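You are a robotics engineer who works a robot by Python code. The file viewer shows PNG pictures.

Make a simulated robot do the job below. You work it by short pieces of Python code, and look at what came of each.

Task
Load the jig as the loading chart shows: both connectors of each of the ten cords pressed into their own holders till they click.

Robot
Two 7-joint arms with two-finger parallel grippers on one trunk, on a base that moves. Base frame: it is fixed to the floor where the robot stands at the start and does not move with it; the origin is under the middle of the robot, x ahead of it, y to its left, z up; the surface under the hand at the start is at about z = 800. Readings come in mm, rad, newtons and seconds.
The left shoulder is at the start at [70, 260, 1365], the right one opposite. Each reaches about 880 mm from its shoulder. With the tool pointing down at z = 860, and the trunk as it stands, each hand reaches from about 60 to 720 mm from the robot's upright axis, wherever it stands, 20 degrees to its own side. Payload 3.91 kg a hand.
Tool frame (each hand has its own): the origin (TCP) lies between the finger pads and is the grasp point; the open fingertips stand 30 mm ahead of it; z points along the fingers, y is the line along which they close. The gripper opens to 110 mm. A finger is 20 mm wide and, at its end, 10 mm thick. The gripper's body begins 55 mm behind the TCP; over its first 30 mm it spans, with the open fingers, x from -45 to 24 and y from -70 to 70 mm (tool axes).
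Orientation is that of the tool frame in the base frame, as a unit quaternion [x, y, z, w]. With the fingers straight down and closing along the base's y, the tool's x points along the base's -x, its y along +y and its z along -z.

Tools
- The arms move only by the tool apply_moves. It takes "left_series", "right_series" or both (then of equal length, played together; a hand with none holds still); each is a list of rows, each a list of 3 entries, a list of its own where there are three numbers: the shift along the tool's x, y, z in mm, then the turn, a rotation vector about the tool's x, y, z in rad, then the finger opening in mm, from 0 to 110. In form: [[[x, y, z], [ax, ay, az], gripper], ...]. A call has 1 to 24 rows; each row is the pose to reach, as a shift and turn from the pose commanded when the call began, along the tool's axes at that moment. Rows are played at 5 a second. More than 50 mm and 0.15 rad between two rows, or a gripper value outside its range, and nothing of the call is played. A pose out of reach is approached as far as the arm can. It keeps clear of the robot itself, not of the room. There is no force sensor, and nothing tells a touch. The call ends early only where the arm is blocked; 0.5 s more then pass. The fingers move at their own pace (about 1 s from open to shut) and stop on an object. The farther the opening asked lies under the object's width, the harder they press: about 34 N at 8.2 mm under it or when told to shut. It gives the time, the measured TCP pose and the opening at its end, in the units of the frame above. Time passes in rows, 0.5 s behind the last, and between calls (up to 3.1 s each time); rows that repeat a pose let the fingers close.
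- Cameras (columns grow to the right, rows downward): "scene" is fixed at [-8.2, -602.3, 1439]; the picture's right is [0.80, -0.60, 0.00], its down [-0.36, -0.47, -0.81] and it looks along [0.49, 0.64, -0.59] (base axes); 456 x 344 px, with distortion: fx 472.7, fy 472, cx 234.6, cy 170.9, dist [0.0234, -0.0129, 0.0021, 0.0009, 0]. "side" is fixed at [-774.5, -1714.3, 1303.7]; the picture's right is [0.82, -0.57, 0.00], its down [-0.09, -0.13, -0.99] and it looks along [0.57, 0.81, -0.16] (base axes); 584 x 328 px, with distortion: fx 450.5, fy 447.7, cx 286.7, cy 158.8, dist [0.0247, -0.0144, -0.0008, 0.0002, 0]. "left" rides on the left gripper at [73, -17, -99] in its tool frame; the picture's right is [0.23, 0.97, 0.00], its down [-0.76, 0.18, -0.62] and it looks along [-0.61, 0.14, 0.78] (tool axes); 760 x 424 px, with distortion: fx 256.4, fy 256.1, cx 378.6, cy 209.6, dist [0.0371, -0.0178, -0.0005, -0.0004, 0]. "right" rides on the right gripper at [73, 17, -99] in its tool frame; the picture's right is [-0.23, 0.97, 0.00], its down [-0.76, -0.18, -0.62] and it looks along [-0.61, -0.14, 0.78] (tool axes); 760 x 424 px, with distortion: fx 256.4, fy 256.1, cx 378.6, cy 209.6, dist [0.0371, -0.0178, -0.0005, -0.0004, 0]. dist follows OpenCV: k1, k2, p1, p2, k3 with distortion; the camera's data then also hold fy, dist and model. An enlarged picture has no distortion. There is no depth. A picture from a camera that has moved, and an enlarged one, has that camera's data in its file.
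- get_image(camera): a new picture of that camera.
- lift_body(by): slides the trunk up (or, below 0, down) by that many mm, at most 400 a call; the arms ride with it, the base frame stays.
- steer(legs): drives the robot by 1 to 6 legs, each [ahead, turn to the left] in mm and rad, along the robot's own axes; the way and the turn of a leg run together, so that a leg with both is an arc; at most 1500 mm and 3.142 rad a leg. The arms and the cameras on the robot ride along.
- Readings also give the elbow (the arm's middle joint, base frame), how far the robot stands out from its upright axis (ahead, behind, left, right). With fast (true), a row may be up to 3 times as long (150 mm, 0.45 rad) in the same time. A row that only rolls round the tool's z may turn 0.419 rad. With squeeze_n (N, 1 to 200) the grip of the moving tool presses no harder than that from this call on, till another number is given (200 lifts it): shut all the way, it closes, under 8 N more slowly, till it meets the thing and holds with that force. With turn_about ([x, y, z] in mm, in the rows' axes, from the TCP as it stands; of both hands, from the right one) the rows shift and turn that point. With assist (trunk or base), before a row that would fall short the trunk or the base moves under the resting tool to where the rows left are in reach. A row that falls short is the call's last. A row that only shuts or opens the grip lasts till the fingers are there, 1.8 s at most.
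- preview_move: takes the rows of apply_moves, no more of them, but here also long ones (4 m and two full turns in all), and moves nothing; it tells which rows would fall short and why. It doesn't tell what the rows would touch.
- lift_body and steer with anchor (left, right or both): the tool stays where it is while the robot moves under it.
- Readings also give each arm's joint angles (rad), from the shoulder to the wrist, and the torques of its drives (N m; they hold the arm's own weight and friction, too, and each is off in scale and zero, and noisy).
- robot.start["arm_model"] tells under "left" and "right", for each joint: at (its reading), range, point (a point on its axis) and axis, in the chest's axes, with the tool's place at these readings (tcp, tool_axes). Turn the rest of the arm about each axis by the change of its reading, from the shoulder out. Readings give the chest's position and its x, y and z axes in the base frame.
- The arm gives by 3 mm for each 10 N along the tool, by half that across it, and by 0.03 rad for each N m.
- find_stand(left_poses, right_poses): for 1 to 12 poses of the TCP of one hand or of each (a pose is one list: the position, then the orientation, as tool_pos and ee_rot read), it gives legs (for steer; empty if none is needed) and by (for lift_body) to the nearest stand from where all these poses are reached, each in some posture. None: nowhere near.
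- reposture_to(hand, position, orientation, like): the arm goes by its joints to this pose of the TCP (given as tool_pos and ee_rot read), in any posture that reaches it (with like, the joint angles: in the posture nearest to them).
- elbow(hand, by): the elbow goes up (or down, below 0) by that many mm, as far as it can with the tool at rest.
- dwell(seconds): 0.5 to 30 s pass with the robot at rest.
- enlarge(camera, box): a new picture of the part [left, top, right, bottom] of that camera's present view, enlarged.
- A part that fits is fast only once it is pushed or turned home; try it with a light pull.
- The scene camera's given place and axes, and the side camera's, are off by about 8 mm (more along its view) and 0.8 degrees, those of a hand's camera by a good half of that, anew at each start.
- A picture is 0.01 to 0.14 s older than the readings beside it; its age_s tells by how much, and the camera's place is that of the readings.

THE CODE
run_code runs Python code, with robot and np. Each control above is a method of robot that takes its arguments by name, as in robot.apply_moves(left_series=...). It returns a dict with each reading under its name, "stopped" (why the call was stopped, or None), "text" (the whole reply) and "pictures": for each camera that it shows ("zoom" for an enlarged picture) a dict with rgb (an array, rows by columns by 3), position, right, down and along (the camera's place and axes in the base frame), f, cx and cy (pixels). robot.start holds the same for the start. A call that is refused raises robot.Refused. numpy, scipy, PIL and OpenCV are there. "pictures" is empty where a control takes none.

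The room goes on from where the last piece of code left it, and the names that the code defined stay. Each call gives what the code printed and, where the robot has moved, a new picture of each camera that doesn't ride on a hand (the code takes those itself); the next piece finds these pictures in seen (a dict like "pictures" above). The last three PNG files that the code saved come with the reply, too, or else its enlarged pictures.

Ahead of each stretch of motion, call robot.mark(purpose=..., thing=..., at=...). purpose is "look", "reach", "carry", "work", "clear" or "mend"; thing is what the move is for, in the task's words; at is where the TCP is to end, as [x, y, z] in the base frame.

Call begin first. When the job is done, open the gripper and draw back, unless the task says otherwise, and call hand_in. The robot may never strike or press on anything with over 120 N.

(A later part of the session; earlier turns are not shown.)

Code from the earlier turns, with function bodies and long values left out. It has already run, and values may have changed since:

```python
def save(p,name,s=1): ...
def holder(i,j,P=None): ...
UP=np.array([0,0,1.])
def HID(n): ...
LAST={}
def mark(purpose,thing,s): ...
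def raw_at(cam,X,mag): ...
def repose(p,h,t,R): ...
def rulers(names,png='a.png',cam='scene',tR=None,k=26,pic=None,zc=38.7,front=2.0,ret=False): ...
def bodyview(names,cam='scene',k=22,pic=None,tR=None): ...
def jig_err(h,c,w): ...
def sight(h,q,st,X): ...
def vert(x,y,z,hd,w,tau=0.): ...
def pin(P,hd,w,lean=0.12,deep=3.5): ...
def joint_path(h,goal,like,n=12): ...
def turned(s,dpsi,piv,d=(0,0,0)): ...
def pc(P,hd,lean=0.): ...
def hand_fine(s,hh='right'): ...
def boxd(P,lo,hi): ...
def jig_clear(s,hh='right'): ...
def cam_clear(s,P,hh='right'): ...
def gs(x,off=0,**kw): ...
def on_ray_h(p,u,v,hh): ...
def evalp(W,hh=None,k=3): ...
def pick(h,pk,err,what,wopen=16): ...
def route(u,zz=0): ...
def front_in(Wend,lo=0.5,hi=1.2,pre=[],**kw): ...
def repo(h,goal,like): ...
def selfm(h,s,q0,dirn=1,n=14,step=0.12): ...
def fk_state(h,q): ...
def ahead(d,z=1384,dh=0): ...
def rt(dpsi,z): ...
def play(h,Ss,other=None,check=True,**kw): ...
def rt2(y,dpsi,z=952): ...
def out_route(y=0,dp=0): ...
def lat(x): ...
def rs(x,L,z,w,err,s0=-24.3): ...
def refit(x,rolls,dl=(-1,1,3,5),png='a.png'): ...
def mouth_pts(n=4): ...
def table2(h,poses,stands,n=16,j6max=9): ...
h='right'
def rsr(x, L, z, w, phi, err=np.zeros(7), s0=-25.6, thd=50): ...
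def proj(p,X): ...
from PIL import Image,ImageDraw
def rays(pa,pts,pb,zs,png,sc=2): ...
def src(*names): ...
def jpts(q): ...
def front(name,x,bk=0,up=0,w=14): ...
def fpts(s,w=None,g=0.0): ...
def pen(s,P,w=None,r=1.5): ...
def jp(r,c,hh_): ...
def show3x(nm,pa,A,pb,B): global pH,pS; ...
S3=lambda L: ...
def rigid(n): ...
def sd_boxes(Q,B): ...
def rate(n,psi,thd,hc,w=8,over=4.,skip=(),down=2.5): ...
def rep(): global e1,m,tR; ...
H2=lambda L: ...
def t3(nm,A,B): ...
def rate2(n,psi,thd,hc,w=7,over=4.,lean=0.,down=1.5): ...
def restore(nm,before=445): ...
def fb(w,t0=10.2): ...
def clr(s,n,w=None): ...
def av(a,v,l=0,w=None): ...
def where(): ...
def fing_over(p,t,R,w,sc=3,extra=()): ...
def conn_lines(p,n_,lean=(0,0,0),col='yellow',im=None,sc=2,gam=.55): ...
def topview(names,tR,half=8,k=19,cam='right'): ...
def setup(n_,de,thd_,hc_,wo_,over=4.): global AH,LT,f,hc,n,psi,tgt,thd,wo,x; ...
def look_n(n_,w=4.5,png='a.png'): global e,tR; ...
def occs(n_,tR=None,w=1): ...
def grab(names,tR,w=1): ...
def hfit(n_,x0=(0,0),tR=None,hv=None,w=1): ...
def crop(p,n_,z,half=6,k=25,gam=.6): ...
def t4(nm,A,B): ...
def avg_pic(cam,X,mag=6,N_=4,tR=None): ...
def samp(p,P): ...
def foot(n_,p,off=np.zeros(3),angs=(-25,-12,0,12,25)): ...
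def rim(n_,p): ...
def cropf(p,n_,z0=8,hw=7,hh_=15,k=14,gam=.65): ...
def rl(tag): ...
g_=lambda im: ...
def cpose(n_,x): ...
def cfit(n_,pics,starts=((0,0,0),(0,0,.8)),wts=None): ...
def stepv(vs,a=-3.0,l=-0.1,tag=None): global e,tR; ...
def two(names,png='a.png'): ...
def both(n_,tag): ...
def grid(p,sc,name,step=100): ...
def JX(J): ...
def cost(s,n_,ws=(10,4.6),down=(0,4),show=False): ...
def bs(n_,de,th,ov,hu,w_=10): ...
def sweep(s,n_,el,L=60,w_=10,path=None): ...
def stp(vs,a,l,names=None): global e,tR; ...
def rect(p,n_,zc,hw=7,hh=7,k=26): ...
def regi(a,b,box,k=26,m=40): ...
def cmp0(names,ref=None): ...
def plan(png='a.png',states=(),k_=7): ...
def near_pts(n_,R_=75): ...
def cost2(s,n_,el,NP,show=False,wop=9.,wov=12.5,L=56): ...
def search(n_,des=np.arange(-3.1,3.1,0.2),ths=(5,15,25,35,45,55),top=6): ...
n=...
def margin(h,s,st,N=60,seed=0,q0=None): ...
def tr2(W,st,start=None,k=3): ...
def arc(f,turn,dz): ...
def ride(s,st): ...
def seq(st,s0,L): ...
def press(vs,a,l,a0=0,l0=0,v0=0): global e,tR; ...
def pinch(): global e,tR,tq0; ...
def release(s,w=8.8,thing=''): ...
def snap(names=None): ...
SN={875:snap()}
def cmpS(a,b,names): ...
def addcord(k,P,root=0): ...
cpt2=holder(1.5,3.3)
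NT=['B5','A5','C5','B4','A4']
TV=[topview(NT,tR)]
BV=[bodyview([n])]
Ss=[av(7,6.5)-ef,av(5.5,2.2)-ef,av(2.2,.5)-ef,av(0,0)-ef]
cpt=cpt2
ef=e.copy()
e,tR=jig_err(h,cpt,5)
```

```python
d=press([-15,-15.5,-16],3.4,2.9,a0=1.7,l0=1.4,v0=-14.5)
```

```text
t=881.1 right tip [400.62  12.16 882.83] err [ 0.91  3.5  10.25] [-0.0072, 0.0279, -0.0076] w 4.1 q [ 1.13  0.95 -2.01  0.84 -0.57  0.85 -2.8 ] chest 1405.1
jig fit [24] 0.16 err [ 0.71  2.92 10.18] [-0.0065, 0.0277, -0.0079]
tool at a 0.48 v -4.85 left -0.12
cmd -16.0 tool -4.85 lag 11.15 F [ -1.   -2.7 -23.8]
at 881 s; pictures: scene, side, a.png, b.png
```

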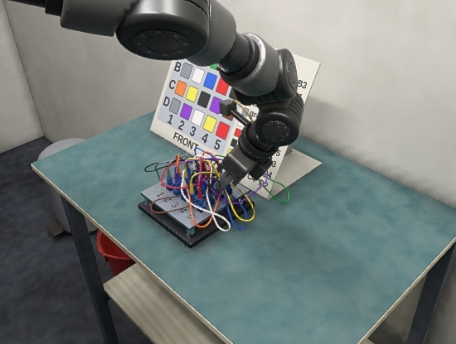

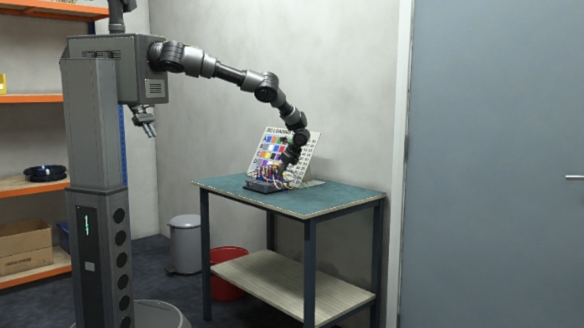

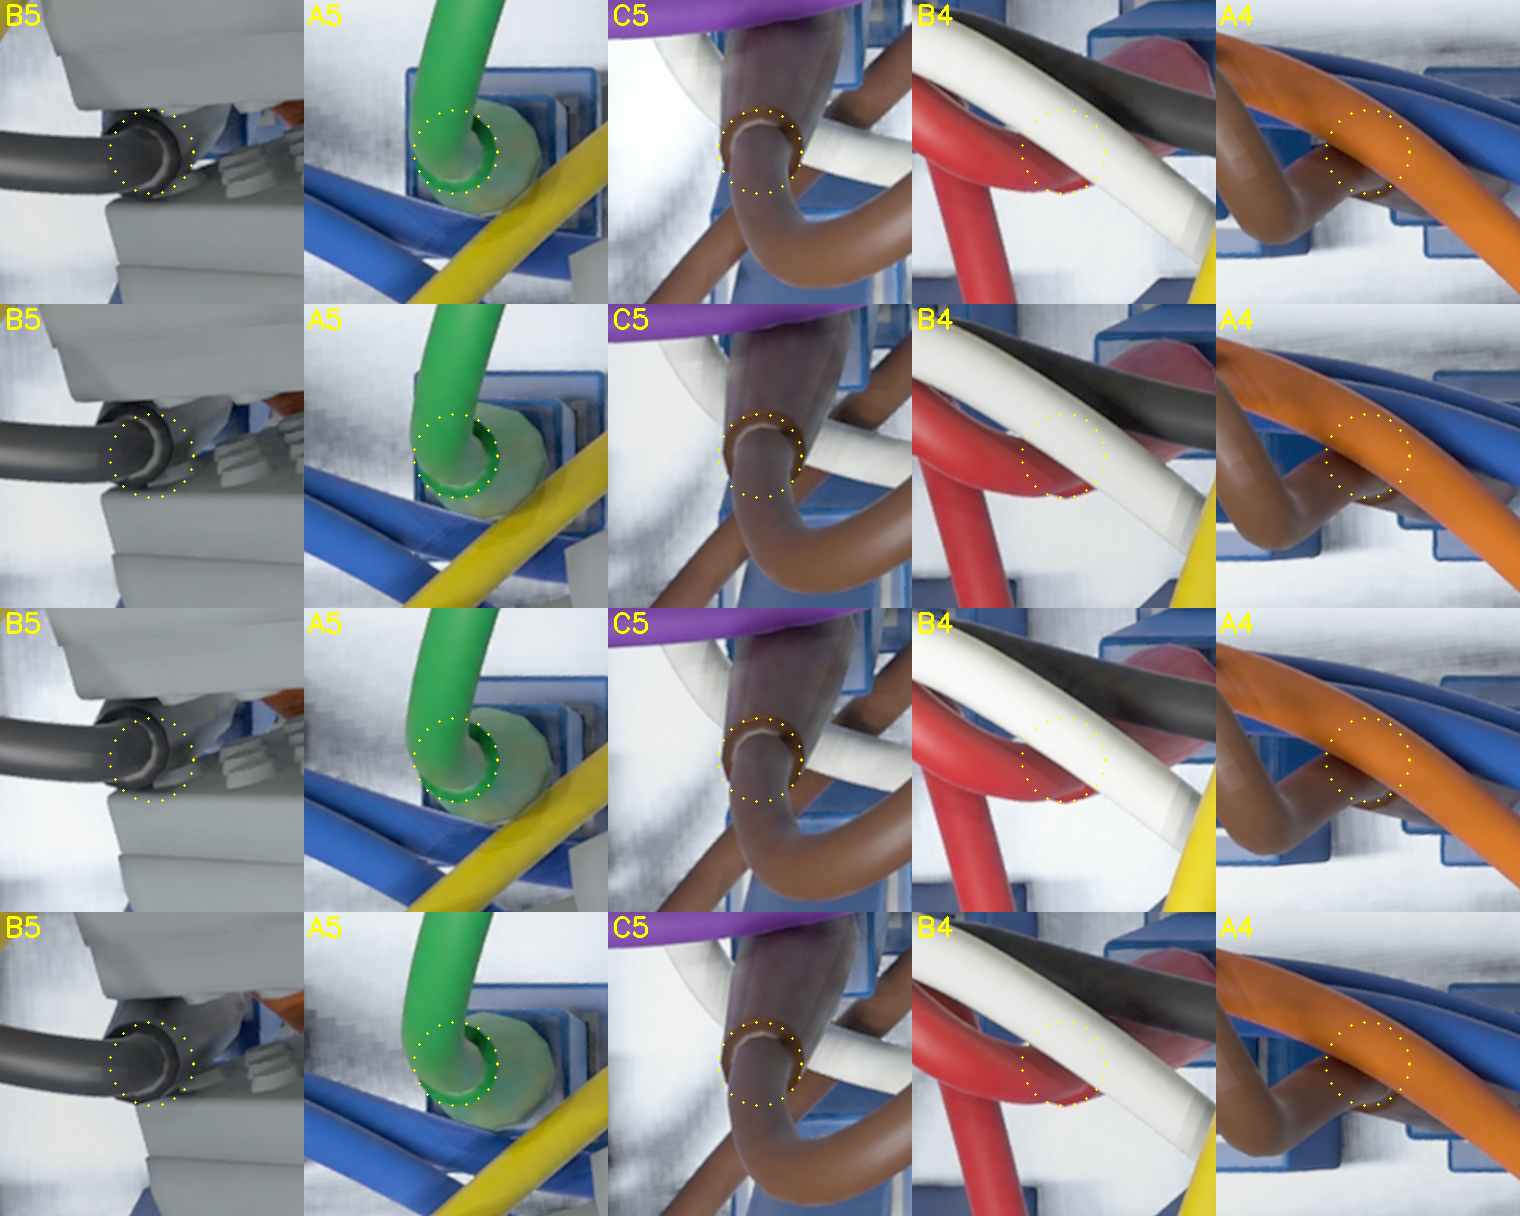

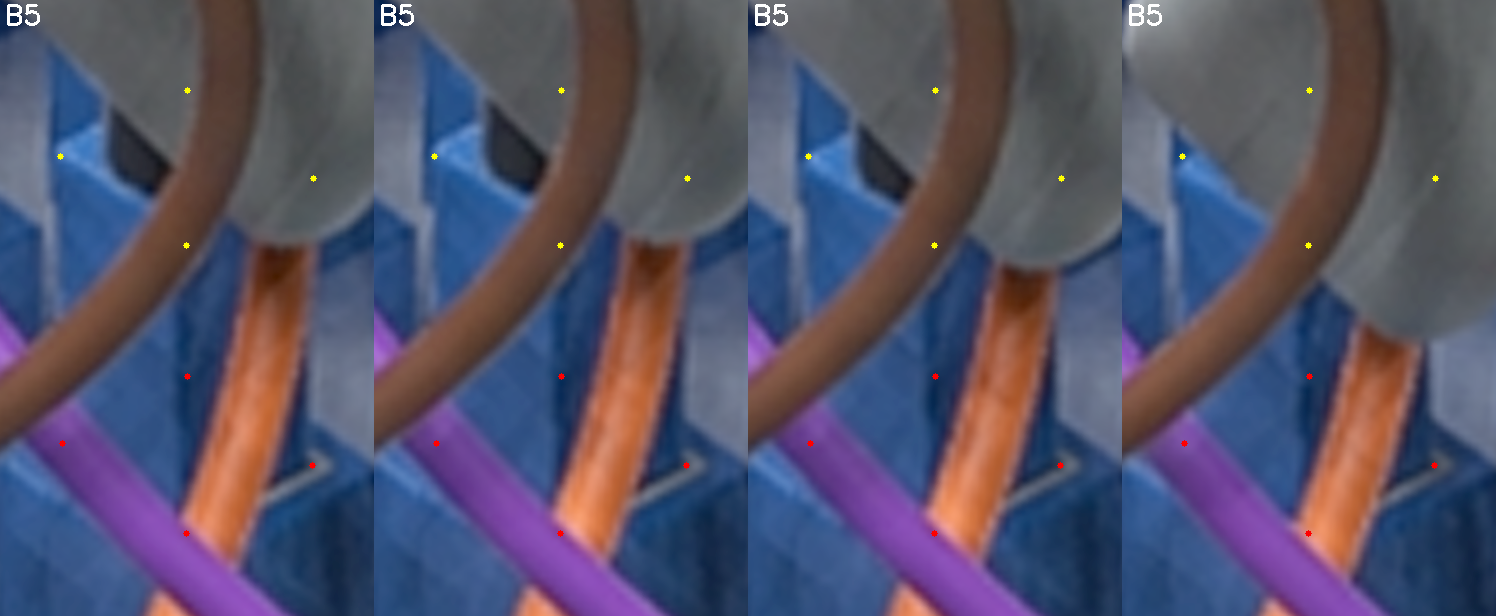

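```python
vz=d[2];d=press([-13,-10,vz-2,vz],1.5,0.3,a0=3.4,l0=2.9,v0=-16)
```

```text
t=882.1 right tip [400.92  12.53 881.63] err [-0.43  1.09 -2.09] [-0.0044, 0.0101, 0.0021] w 4.1 q [ 1.14  0.96 -2.02  0.87 -0.59  0.82 -2.79] chest 1404.5
jig fit [19] 0.18 err [-0.64  0.02 -0.9 ] [-0.0045, 0.0101, 0.0027]
tool at a 0.70 v -4.79 left -0.32
cmd -4.9 tool -4.79 lag 0.07 F [ 0.5 -3.5  0.6]
at 882 s; pictures: scene, side, a.png, b.png
```

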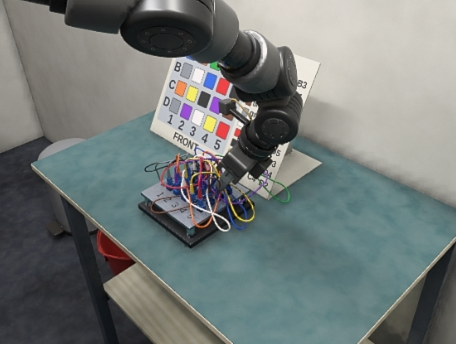

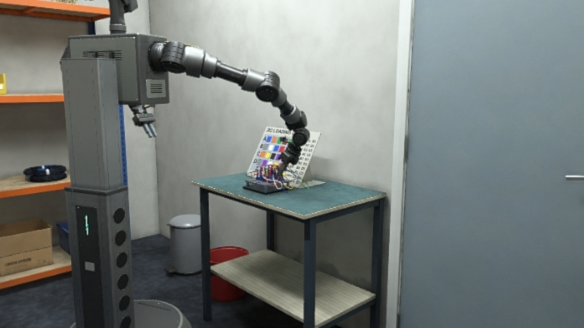

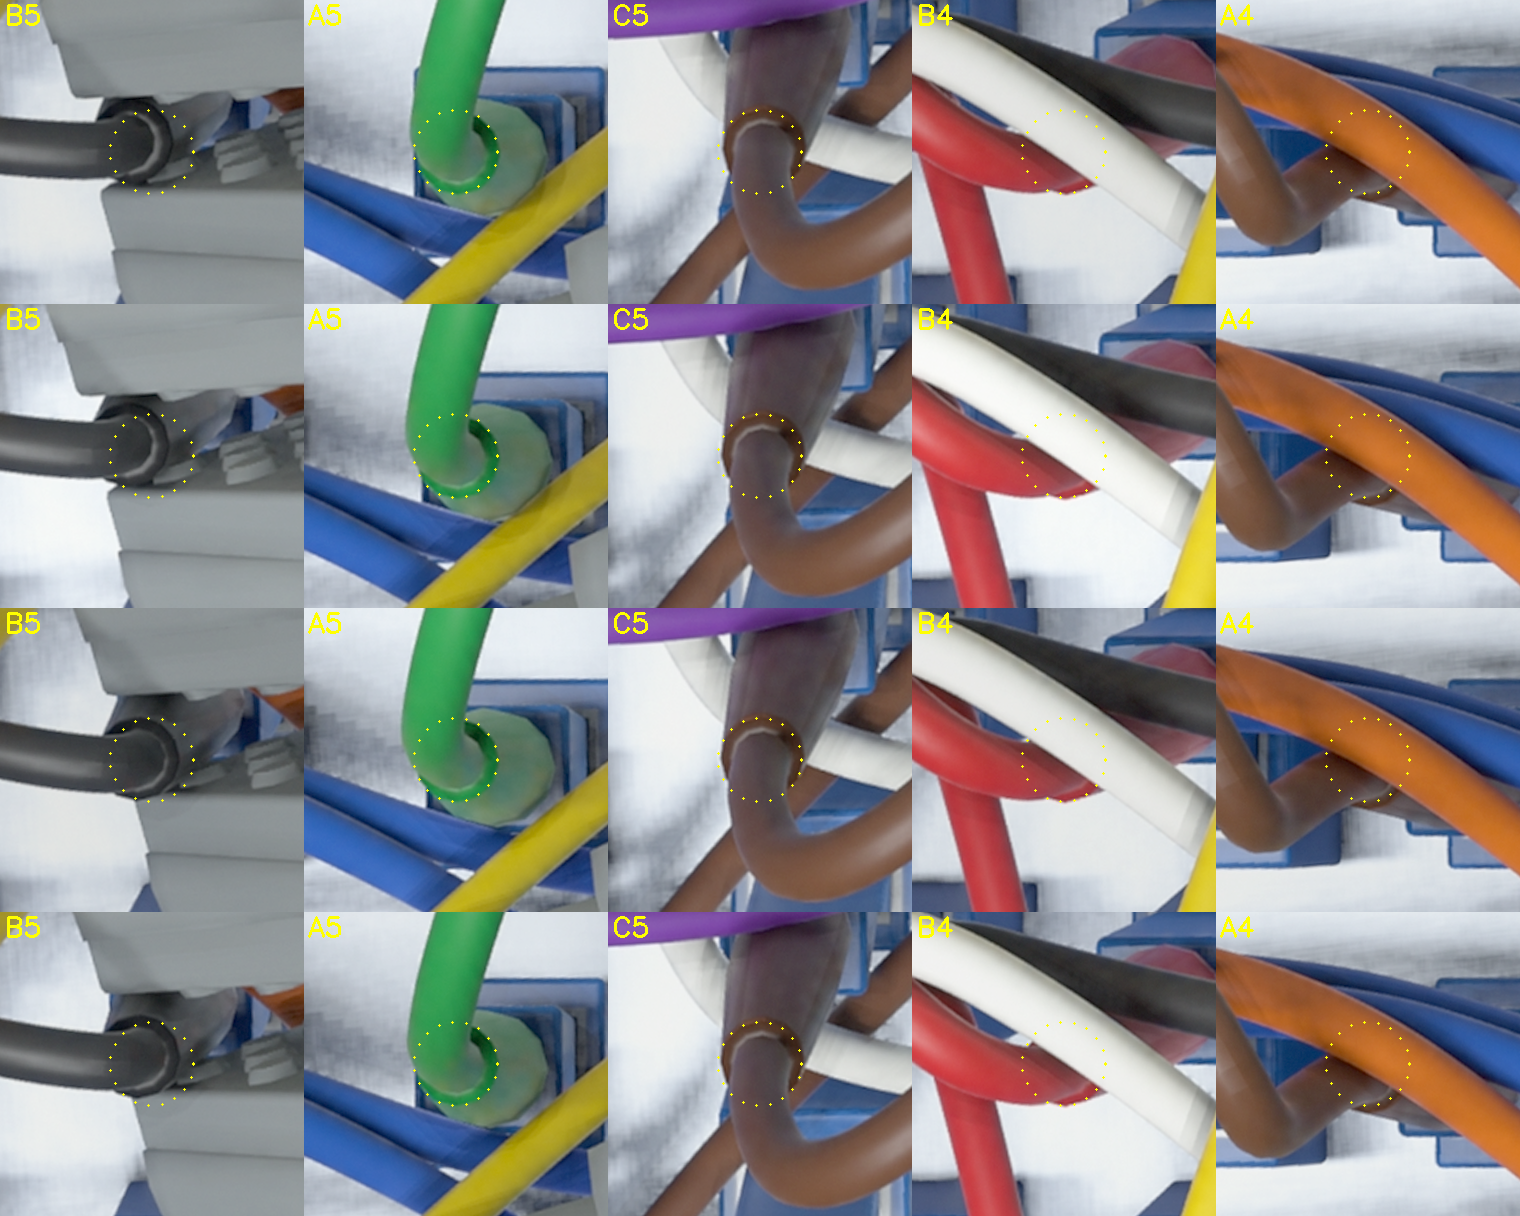

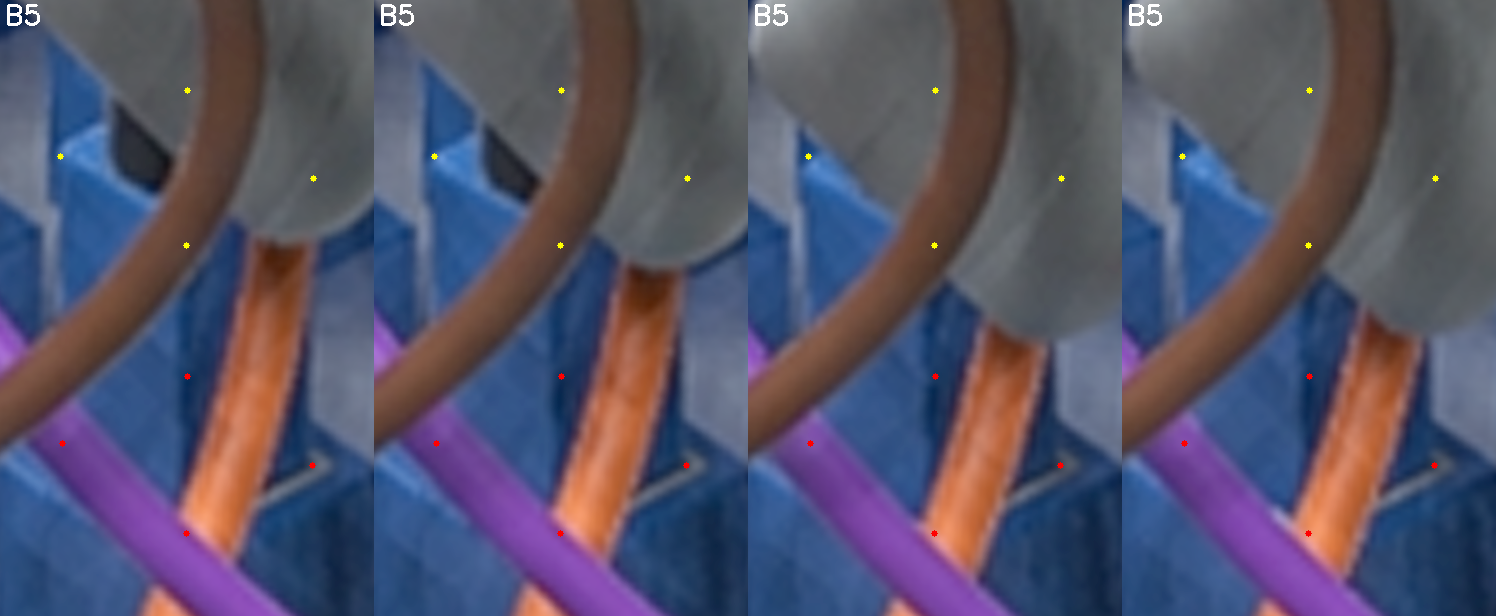

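```python
vz=d[2];d1=press([vz+1.5,vz+3],1.1,-0.1,a0=1.5,l0=.3,v0=vz)
if d1[2]<vz+0.8: d2=press([vz+4.2,vz+5.2],0.8,-0.5,a0=1.1,l0=-.1,v0=vz+3)
```

```text
t=883.5 right tip [401.65  12.73 883.22] err [ 0.09  0.76 -3.57] [-0.0051, 0.0044, 0.0044] w 4.1 q [ 1.15  0.96 -2.02  0.89 -0.6   0.8  -2.79] chest 1404.8
jig fit [21] 0.15 err [-0.52 -0.74 -3.57] [-0.0053, 0.004, 0.0048]
tool at a 1.05 v -4.39 left -0.52
cmd -1.8 tool -4.39 lag -2.60 F [ 1.2 -2.5 11.4]
t=884.2 right tip [401.21  13.33 886.72] err [-0.59  0.93 -2.27] [-0.0045, 0.0036, 0.0042] w 4.0 q [ 1.16  0.97 -2.02  0.9  -0.6   0.8  -2.79] chest 1405.2
jig fit [21] 0.11 err [-0.08 -0.97 -2.22] [-0.0048, 0.0034, 0.0044]
tool at a 1.13 v -0.84 left -1.24
cmd 0.4 tool -0.84 lag -1.25 F [ 1.3 -0.5  8.3]
at 884 s; pictures: scene, side, a.png, b.png
```

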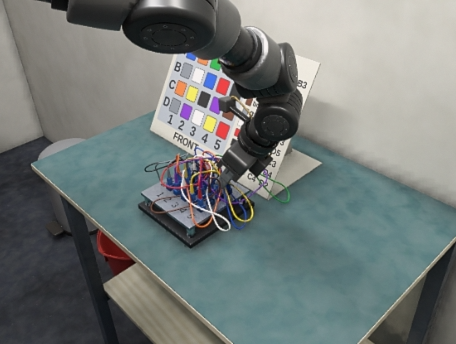

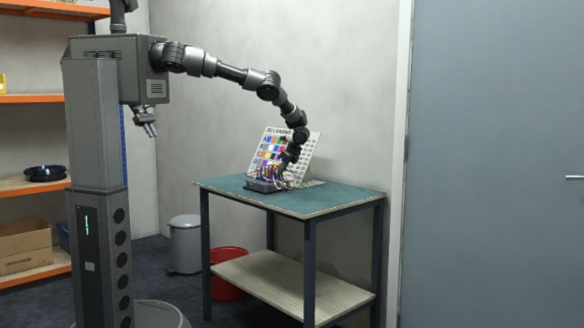

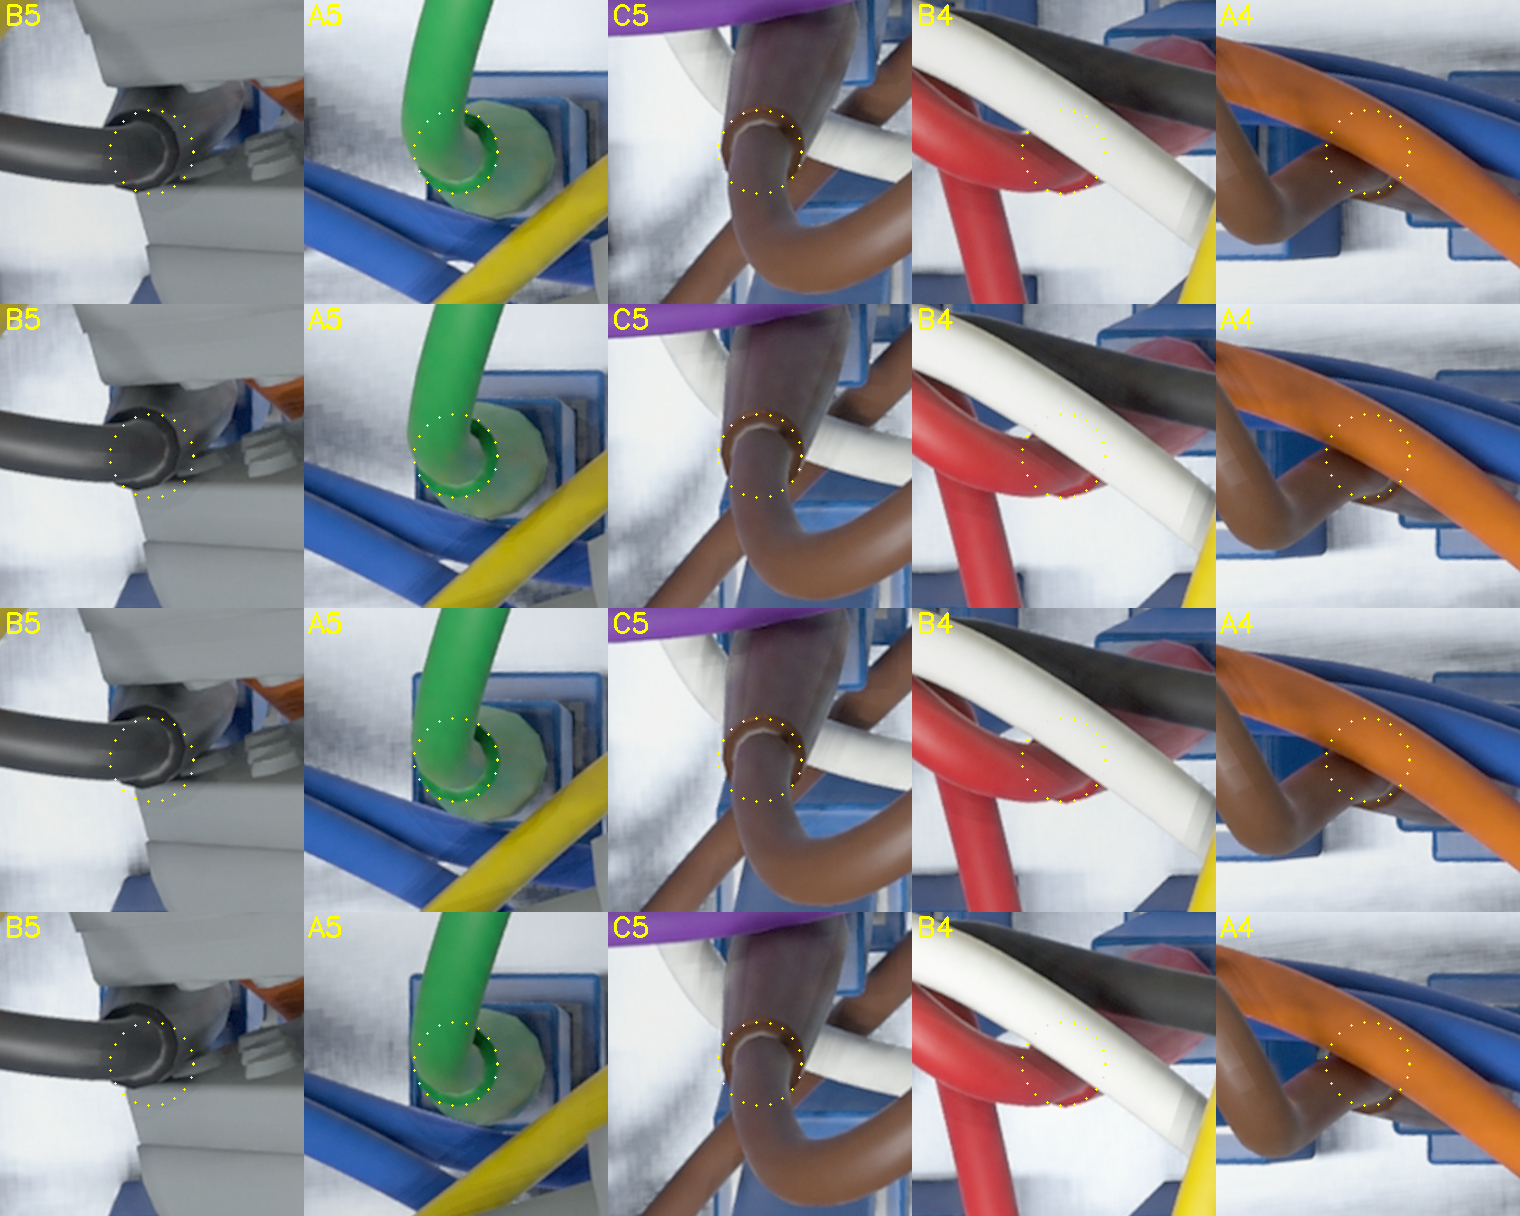

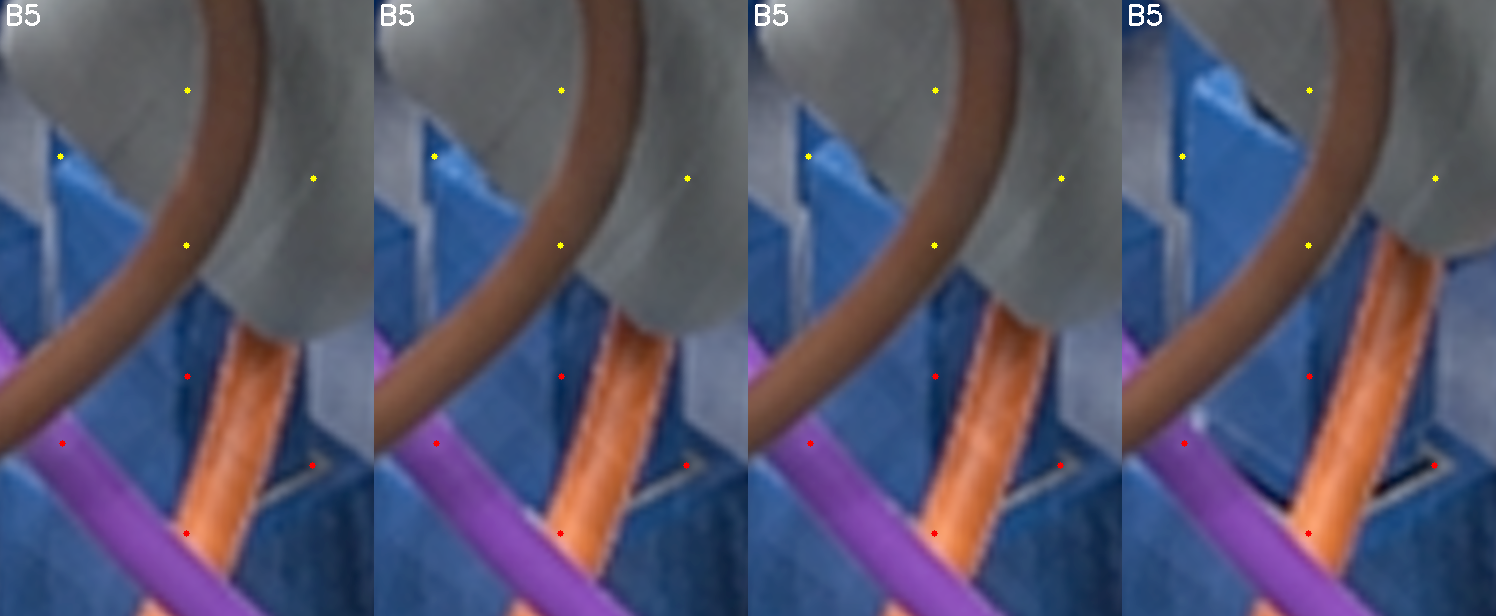

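```python
SN[884]=snap(['D1','D2','D3','D4','D5','C5','C4','C3','C2','B1'])
cmpS(SN[875],SN[884],list(SN[884]))
for n_ in ['D1','D2','D4','D5','C5','C4','C3','D3']: print(n_,np.round(foot(n_,SN[875][n_]),2),np.round(foot(n_,SN[884][n_]),2))
Image.fromarray(topview(['D1','D2','D3','D4','D5'],tR)).save('a.png')
```

```text
D1 [(0.0, 0.0, 0.95), (0.04, 0.04, 0.98)]
D2 [(0.0, 0.0, 0.98), (0.04, 0.0, 0.98)]
D3 [(-0.04, 0.0, 0.97), (0.08, -0.31, 0.77)]
D4 [(0.15, 0.12, 0.97), (0.08, 0.12, 0.97)]
D5 [(-0.04, 0.08, 0.98), (0.0, 0.04, 0.99)]
C5 [(0.0, -0.04, 0.84), (-0.04, 0.0, 0.95)]
C4 [(-0.04, -0.04, 0.97), (0.0, 0.0, 0.98)]
C3 [(0.04, -0.04, 0.72), (0.15, -0.04, 0.9)]
C2 [(0.0, 0.0, 0.98), (0.0, 0.0, 0.98)]
B1 [(-0.12, 0.19, 0.95), (0.0, 0.0, 0.98)]
D1 [0.58 0.19 0.42 0.56 0.57] [0.57 0.39 0.41 0.57 0.55]
D2 [ 0.17 -0.08  0.05  0.1   0.2 ] [0.19 0.04 0.04 0.01 0.14]
D4 [0.19 0.21 0.15 0.15 0.15] [0.29 0.3  0.23 0.2  0.2 ]
D5 [-0.02 -0.01 -0.04 -0.13 -0.05] [ 0.01  0.02 -0.03 -0.05  0.03]
C5 [0.38 0.4  0.16 0.32 0.46] [0.33 0.36 0.16 0.36 0.47]
C4 [0.39 0.16 0.03 0.18 0.3 ] [0.39 0.17 0.03 0.19 0.3 ]
C3 [0.35 0.27 0.25 0.39 0.46] [0.38 0.29 0.28 0.4  0.49]
D3 [0.1  0.39 0.39 0.3  0.39] [0.1  0.53 0.35 0.1  0.3 ]
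at 884 s; pictures: a.png
```

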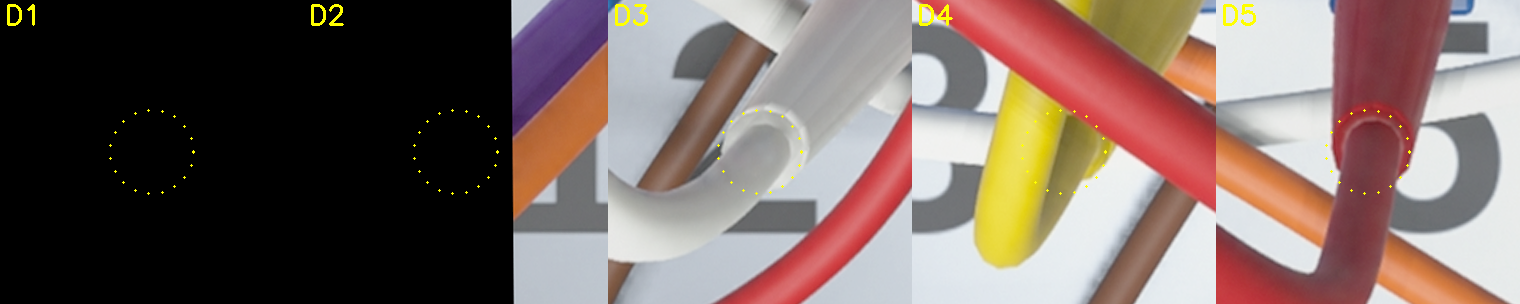

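```python
mark('mend','black connector in B5',av(0,-5))
d=press([-2,-4.5,-6.5],1.4,0.9,a0=.8,l0=.2,v0=0.4)
d=press([-8.5,-10],2.1,1.7,a0=1.4,l0=.9,v0=-6.5)
d=press([-11.5,-12.8],2.7,2.3,a0=2.1,l0=1.7,v0=-10)
d=press([-14.5,-16],3.4,2.9,a0=2.7,l0=2.3,v0=-12.8)
```

```text
t=884.9 right tip [401.25  12.33 886.65] err [0.5  1.04 4.57] [-0.0063, 0.012, -0.0033] w 4.0 q [ 1.15  0.97 -2.02  0.88 -0.59  0.81 -2.79] chest 1404.7
jig fit [24] 0.15 err [ 0.5  -0.01  4.89] [-0.0059, 0.0118, -0.0033]
tool at a 1.09 v -0.64 left -0.76
cmd -6.5 tool -0.64 lag 5.86 F [-0.3 -1.2 -7.7]
t=885.6 right tip [400.06  12.1  883.49] err [-0.24  1.77  4.92] [-0.005, 0.017, -0.0034] w 4.1 q [ 1.14  0.96 -2.02  0.87 -0.58  0.83 -2.79] chest 1404.5
jig fit [21] 0.18 err [0.88 0.75 5.55] [-0.0051, 0.0167, -0.0032]
tool at a 1.24 v -3.49 left -0.60
cmd -10.0 tool -3.49 lag 6.51 F [-0.4 -1.9 -8.1]
t=886.1 right tip [400.47  12.4  883.17] err [0.48 2.86 7.4 ] [-0.0061, 0.0195, -0.0059] w 4.1 q [ 1.14  0.96 -2.02  0.86 -0.57  0.83 -2.79] chest 1406.0
jig fit [22] 0.15 err [1.09 1.41 7.93] [-0.0059, 0.0195, -0.0055]
tool at a 1.32 v -3.91 left -0.46
cmd -12.8 tool -3.91 lag 8.89 F [ -0.4  -2.4 -12.2]
t=886.7 right tip [400.51  11.46 883.69] err [ 0.79  2.8  11.12] [-0.0073, 0.0236, -0.0072] w 4.1 q [ 1.13  0.95 -2.01  0.85 -0.57  0.84 -2.79] chest 1404.6
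jig fit [22] 0.19 err [ 1.09  2.07 10.6 ] [-0.0069, 0.0234, -0.0077]
tool at a 1.41 v -4.44 left -0.12
cmd -16.0 tool -4.44 lag 11.56 F [ -0.2  -1.7 -19.9]
at 887 s; pictures: scene, side, a.png, b.png
```

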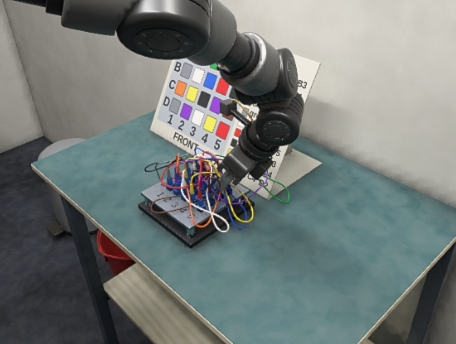

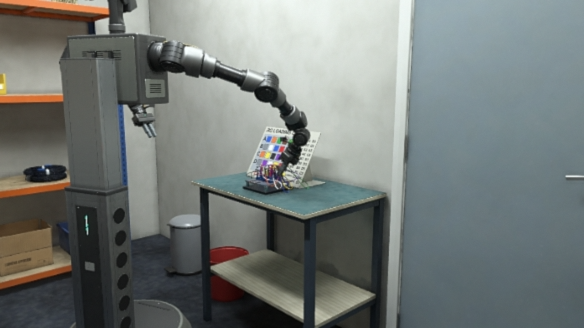

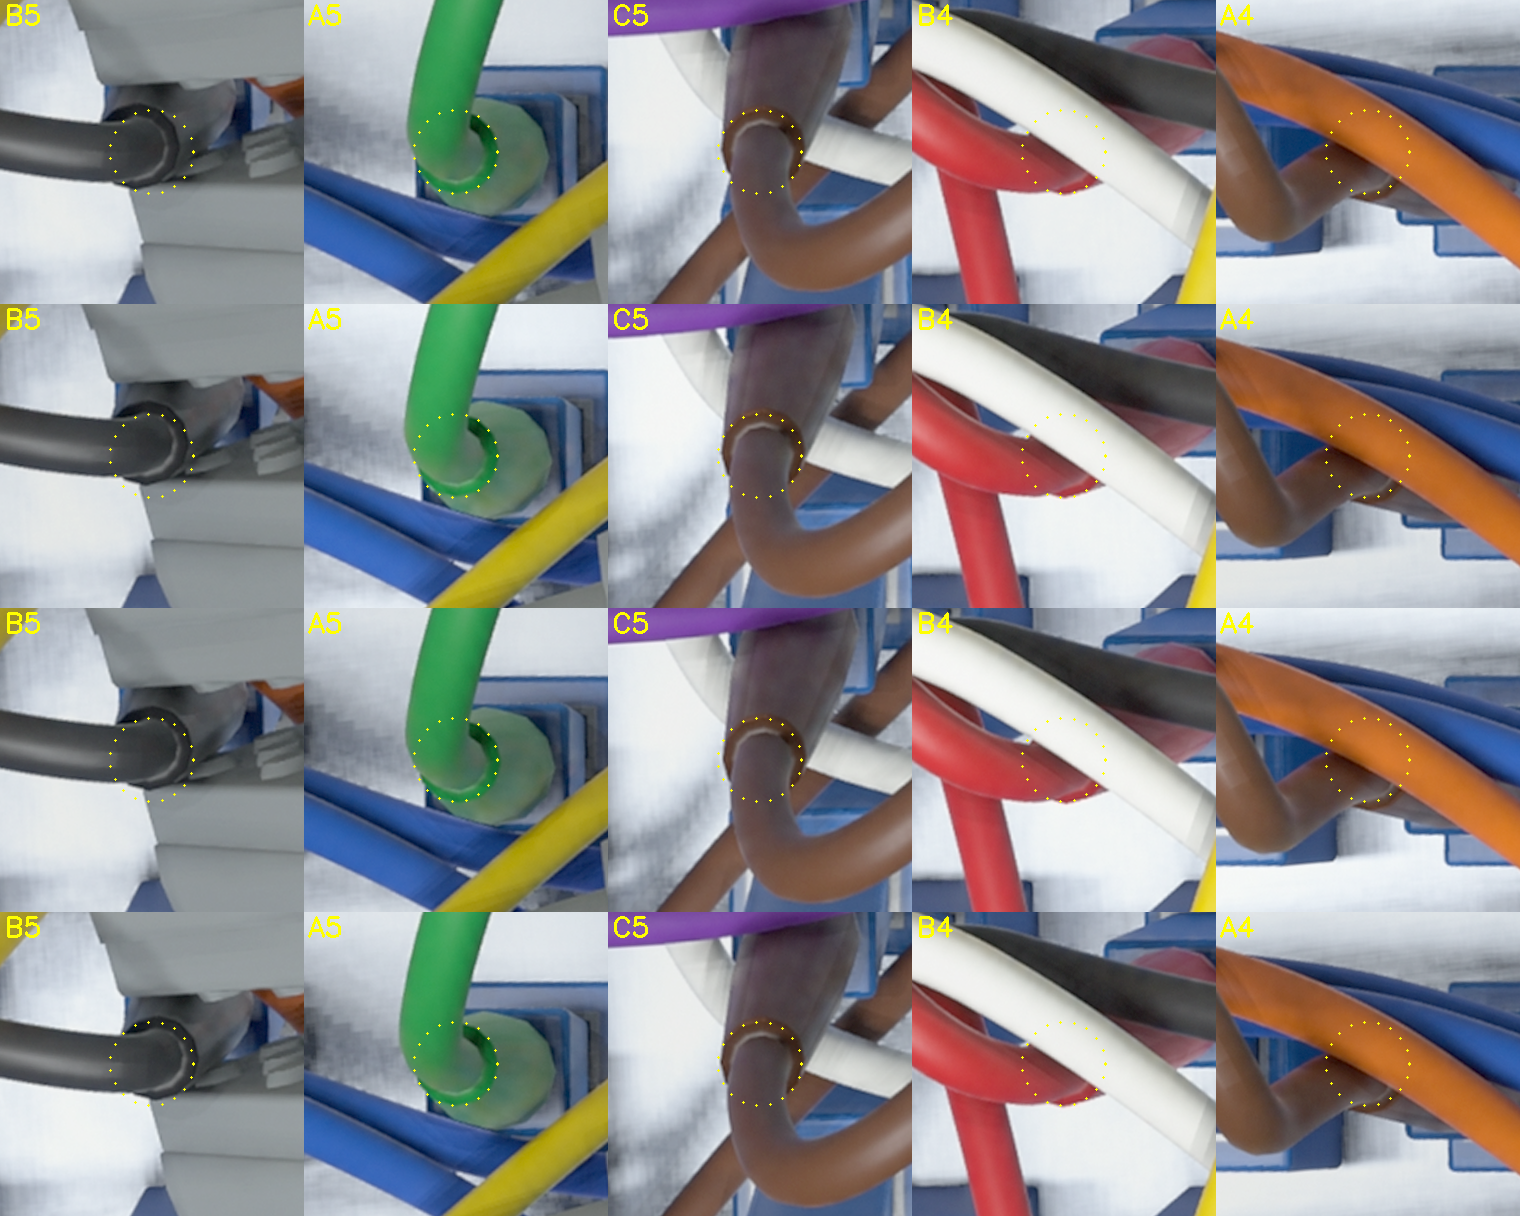

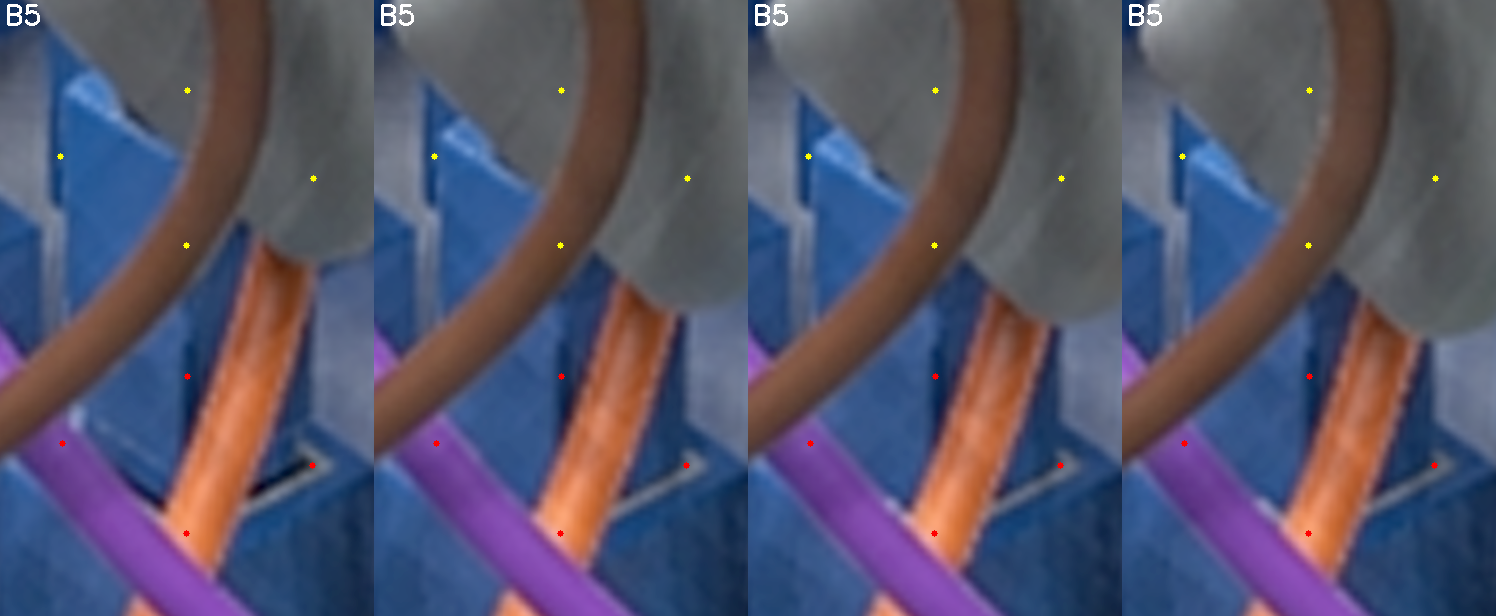

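```python
RLs=[g_(rulers([n],ret=True))[:,:312]]
d=press([-17.5,-19],3.6,3.2,a0=3.4,l0=2.9,v0=-16);RLs.append(g_(rulers([n],ret=True))[:,:312])
d=press([-20.5,-22],3.7,3.4,a0=3.6,l0=3.2,v0=-19);RLs.append(g_(rulers([n],ret=True))[:,:312])
Image.fromarray(np.hstack(RLs)).save('c.png')
```

```text
t=887.7 right tip [399.69  11.1  881.61] err [ 0.17  2.75 12.03] [-0.0074, 0.0283, -0.0091] w 4.4 q [ 1.12  0.95 -2.01  0.83 -0.56  0.86 -2.8 ] chest 1405.8
jig fit [24] 0.2 err [ 1.34  1.88 12.73] [-0.0061, 0.0287, -0.0092]
tool at a 1.89 v -5.31 left 0.02
cmd -19.0 tool -5.31 lag 13.69 F [ -0.8  -1.8 -25.2]
t=888.6 right tip [402.13  11.35 878.7 ] err [ 2.76  3.16 12.13] [-0.0065, 0.0307, -0.0112] w 4.5 q [ 1.11  0.94 -2.01  0.82 -0.55  0.86 -2.79] chest 1405.7
jig fit [23] 0.2 err [ 1.52  1.78 12.68] [-0.0065, 0.0307, -0.0106]
tool at a 2.15 v -8.35 left 0.10
cmd -22.0 tool -8.35 lag 13.65 F [ -0.4  -2.6 -24.8]
at 889 s; pictures: scene, side, a.png, b.png, c.png
```

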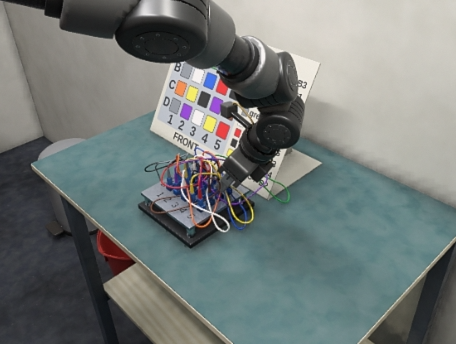

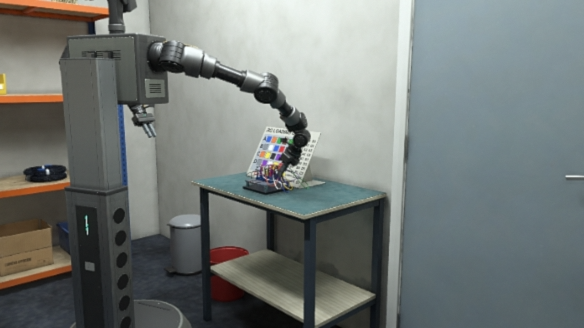

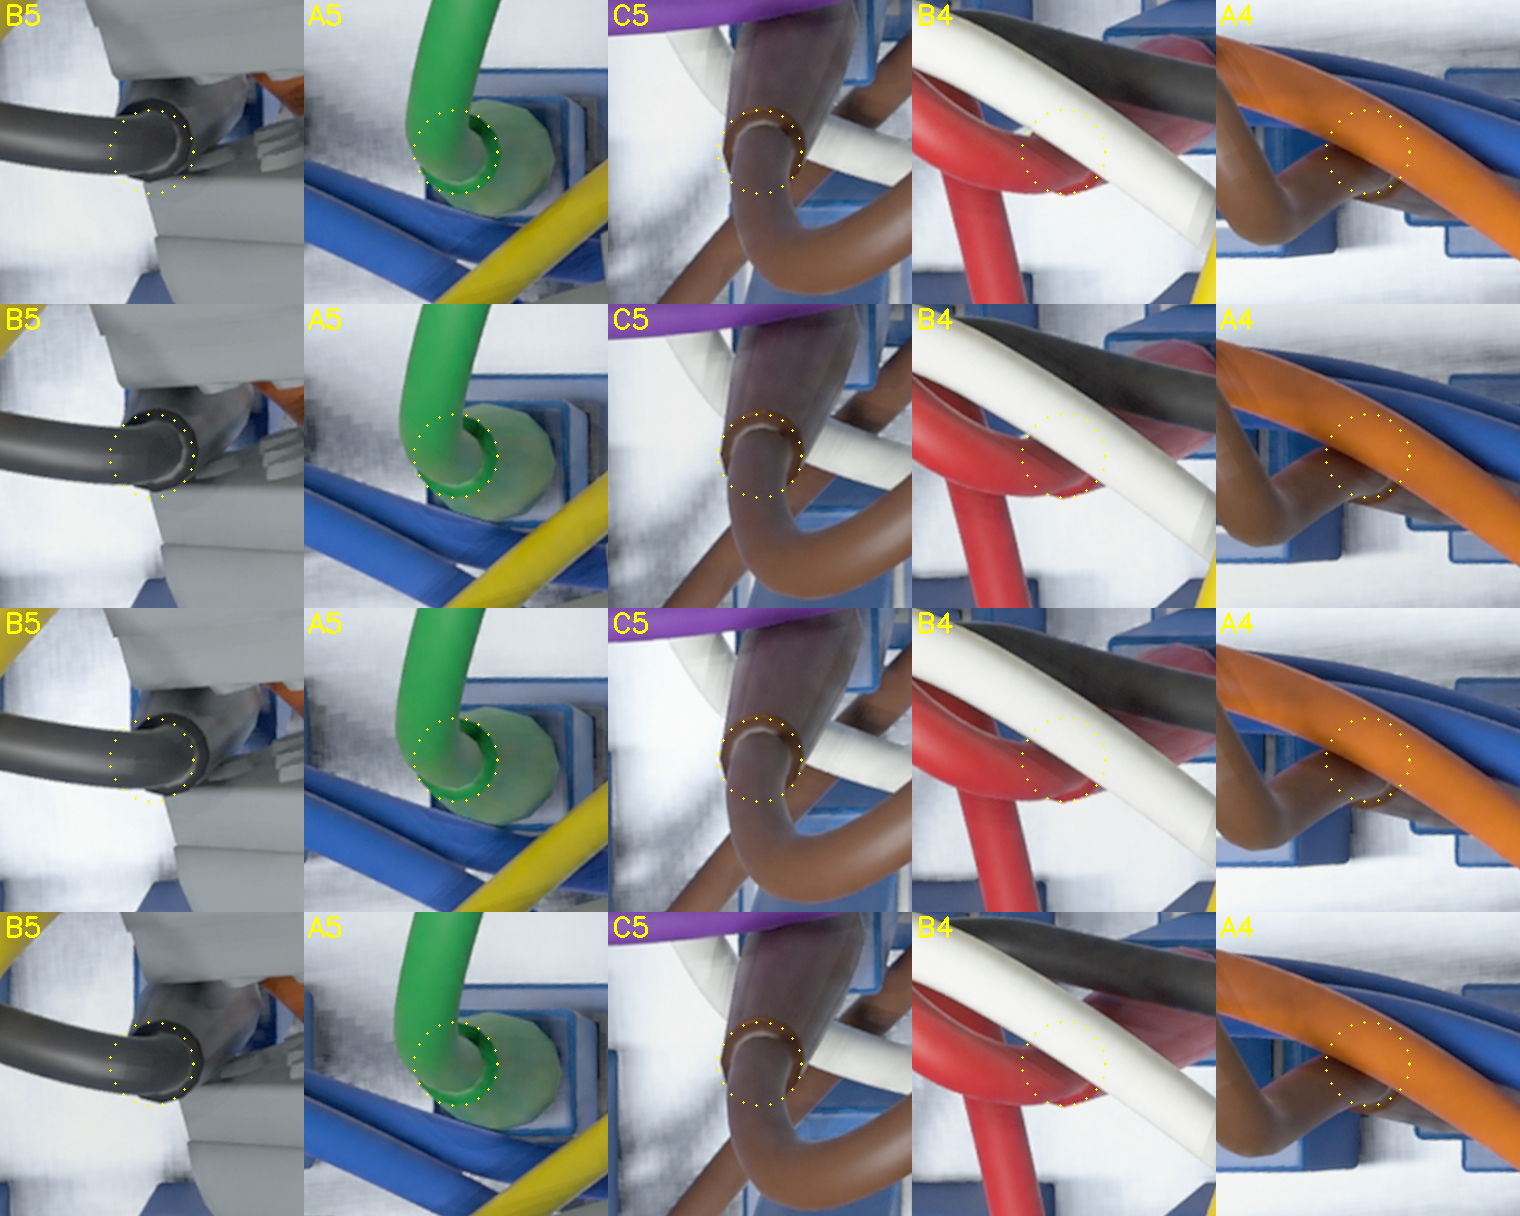

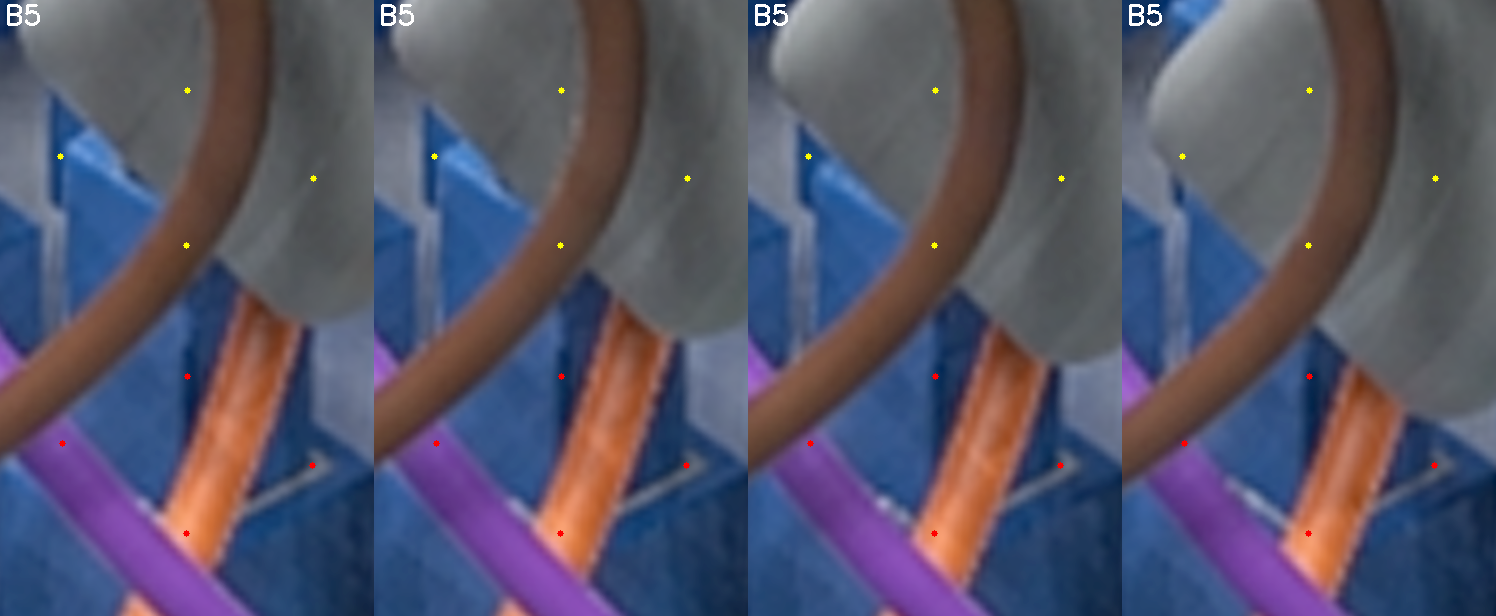

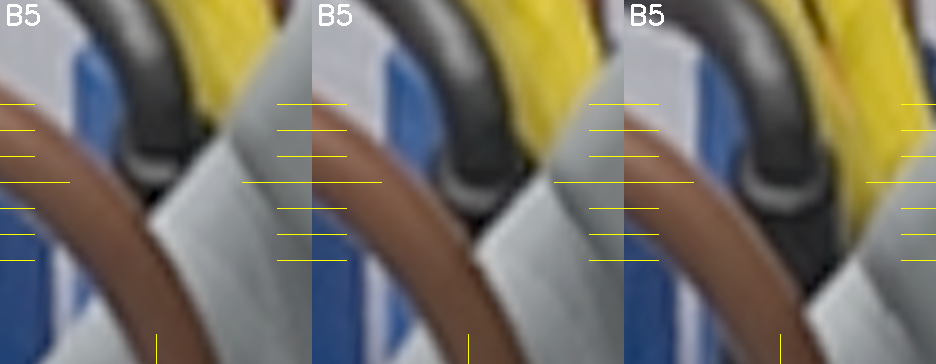

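```python
d=press([-23.5,-25,-26.5],2.6,3.4,a0=3.4,l0=3.4,v0=-22);RLs.append(g_(rulers([n],ret=True))[:,:312])
Image.fromarray(np.hstack(RLs)).save('c.png')
save(repose(raw_at(h,holder(*HID(n))+30*UP,3.5),h,*tR),'b.png',1.8)
```

```text
t=889.5 right tip [400.65  11.07 875.54] err [ 1.71  1.88 13.47] [-0.0098, 0.0298, -0.0145] w 4.8 q [ 1.1   0.94 -2.01  0.81 -0.54  0.86 -2.79] chest 1405.8
jig fit [21] 0.16 err [ 1.84  0.97 13.87] [-0.0097, 0.0298, -0.014]
tool at a 1.92 v -11.66 left 0.12
cmd -26.5 tool -11.66 lag 14.84 F [ -2.2  -0.9 -27.8]
at 890 s; pictures: scene, side, a.png, c.png, b.png
```

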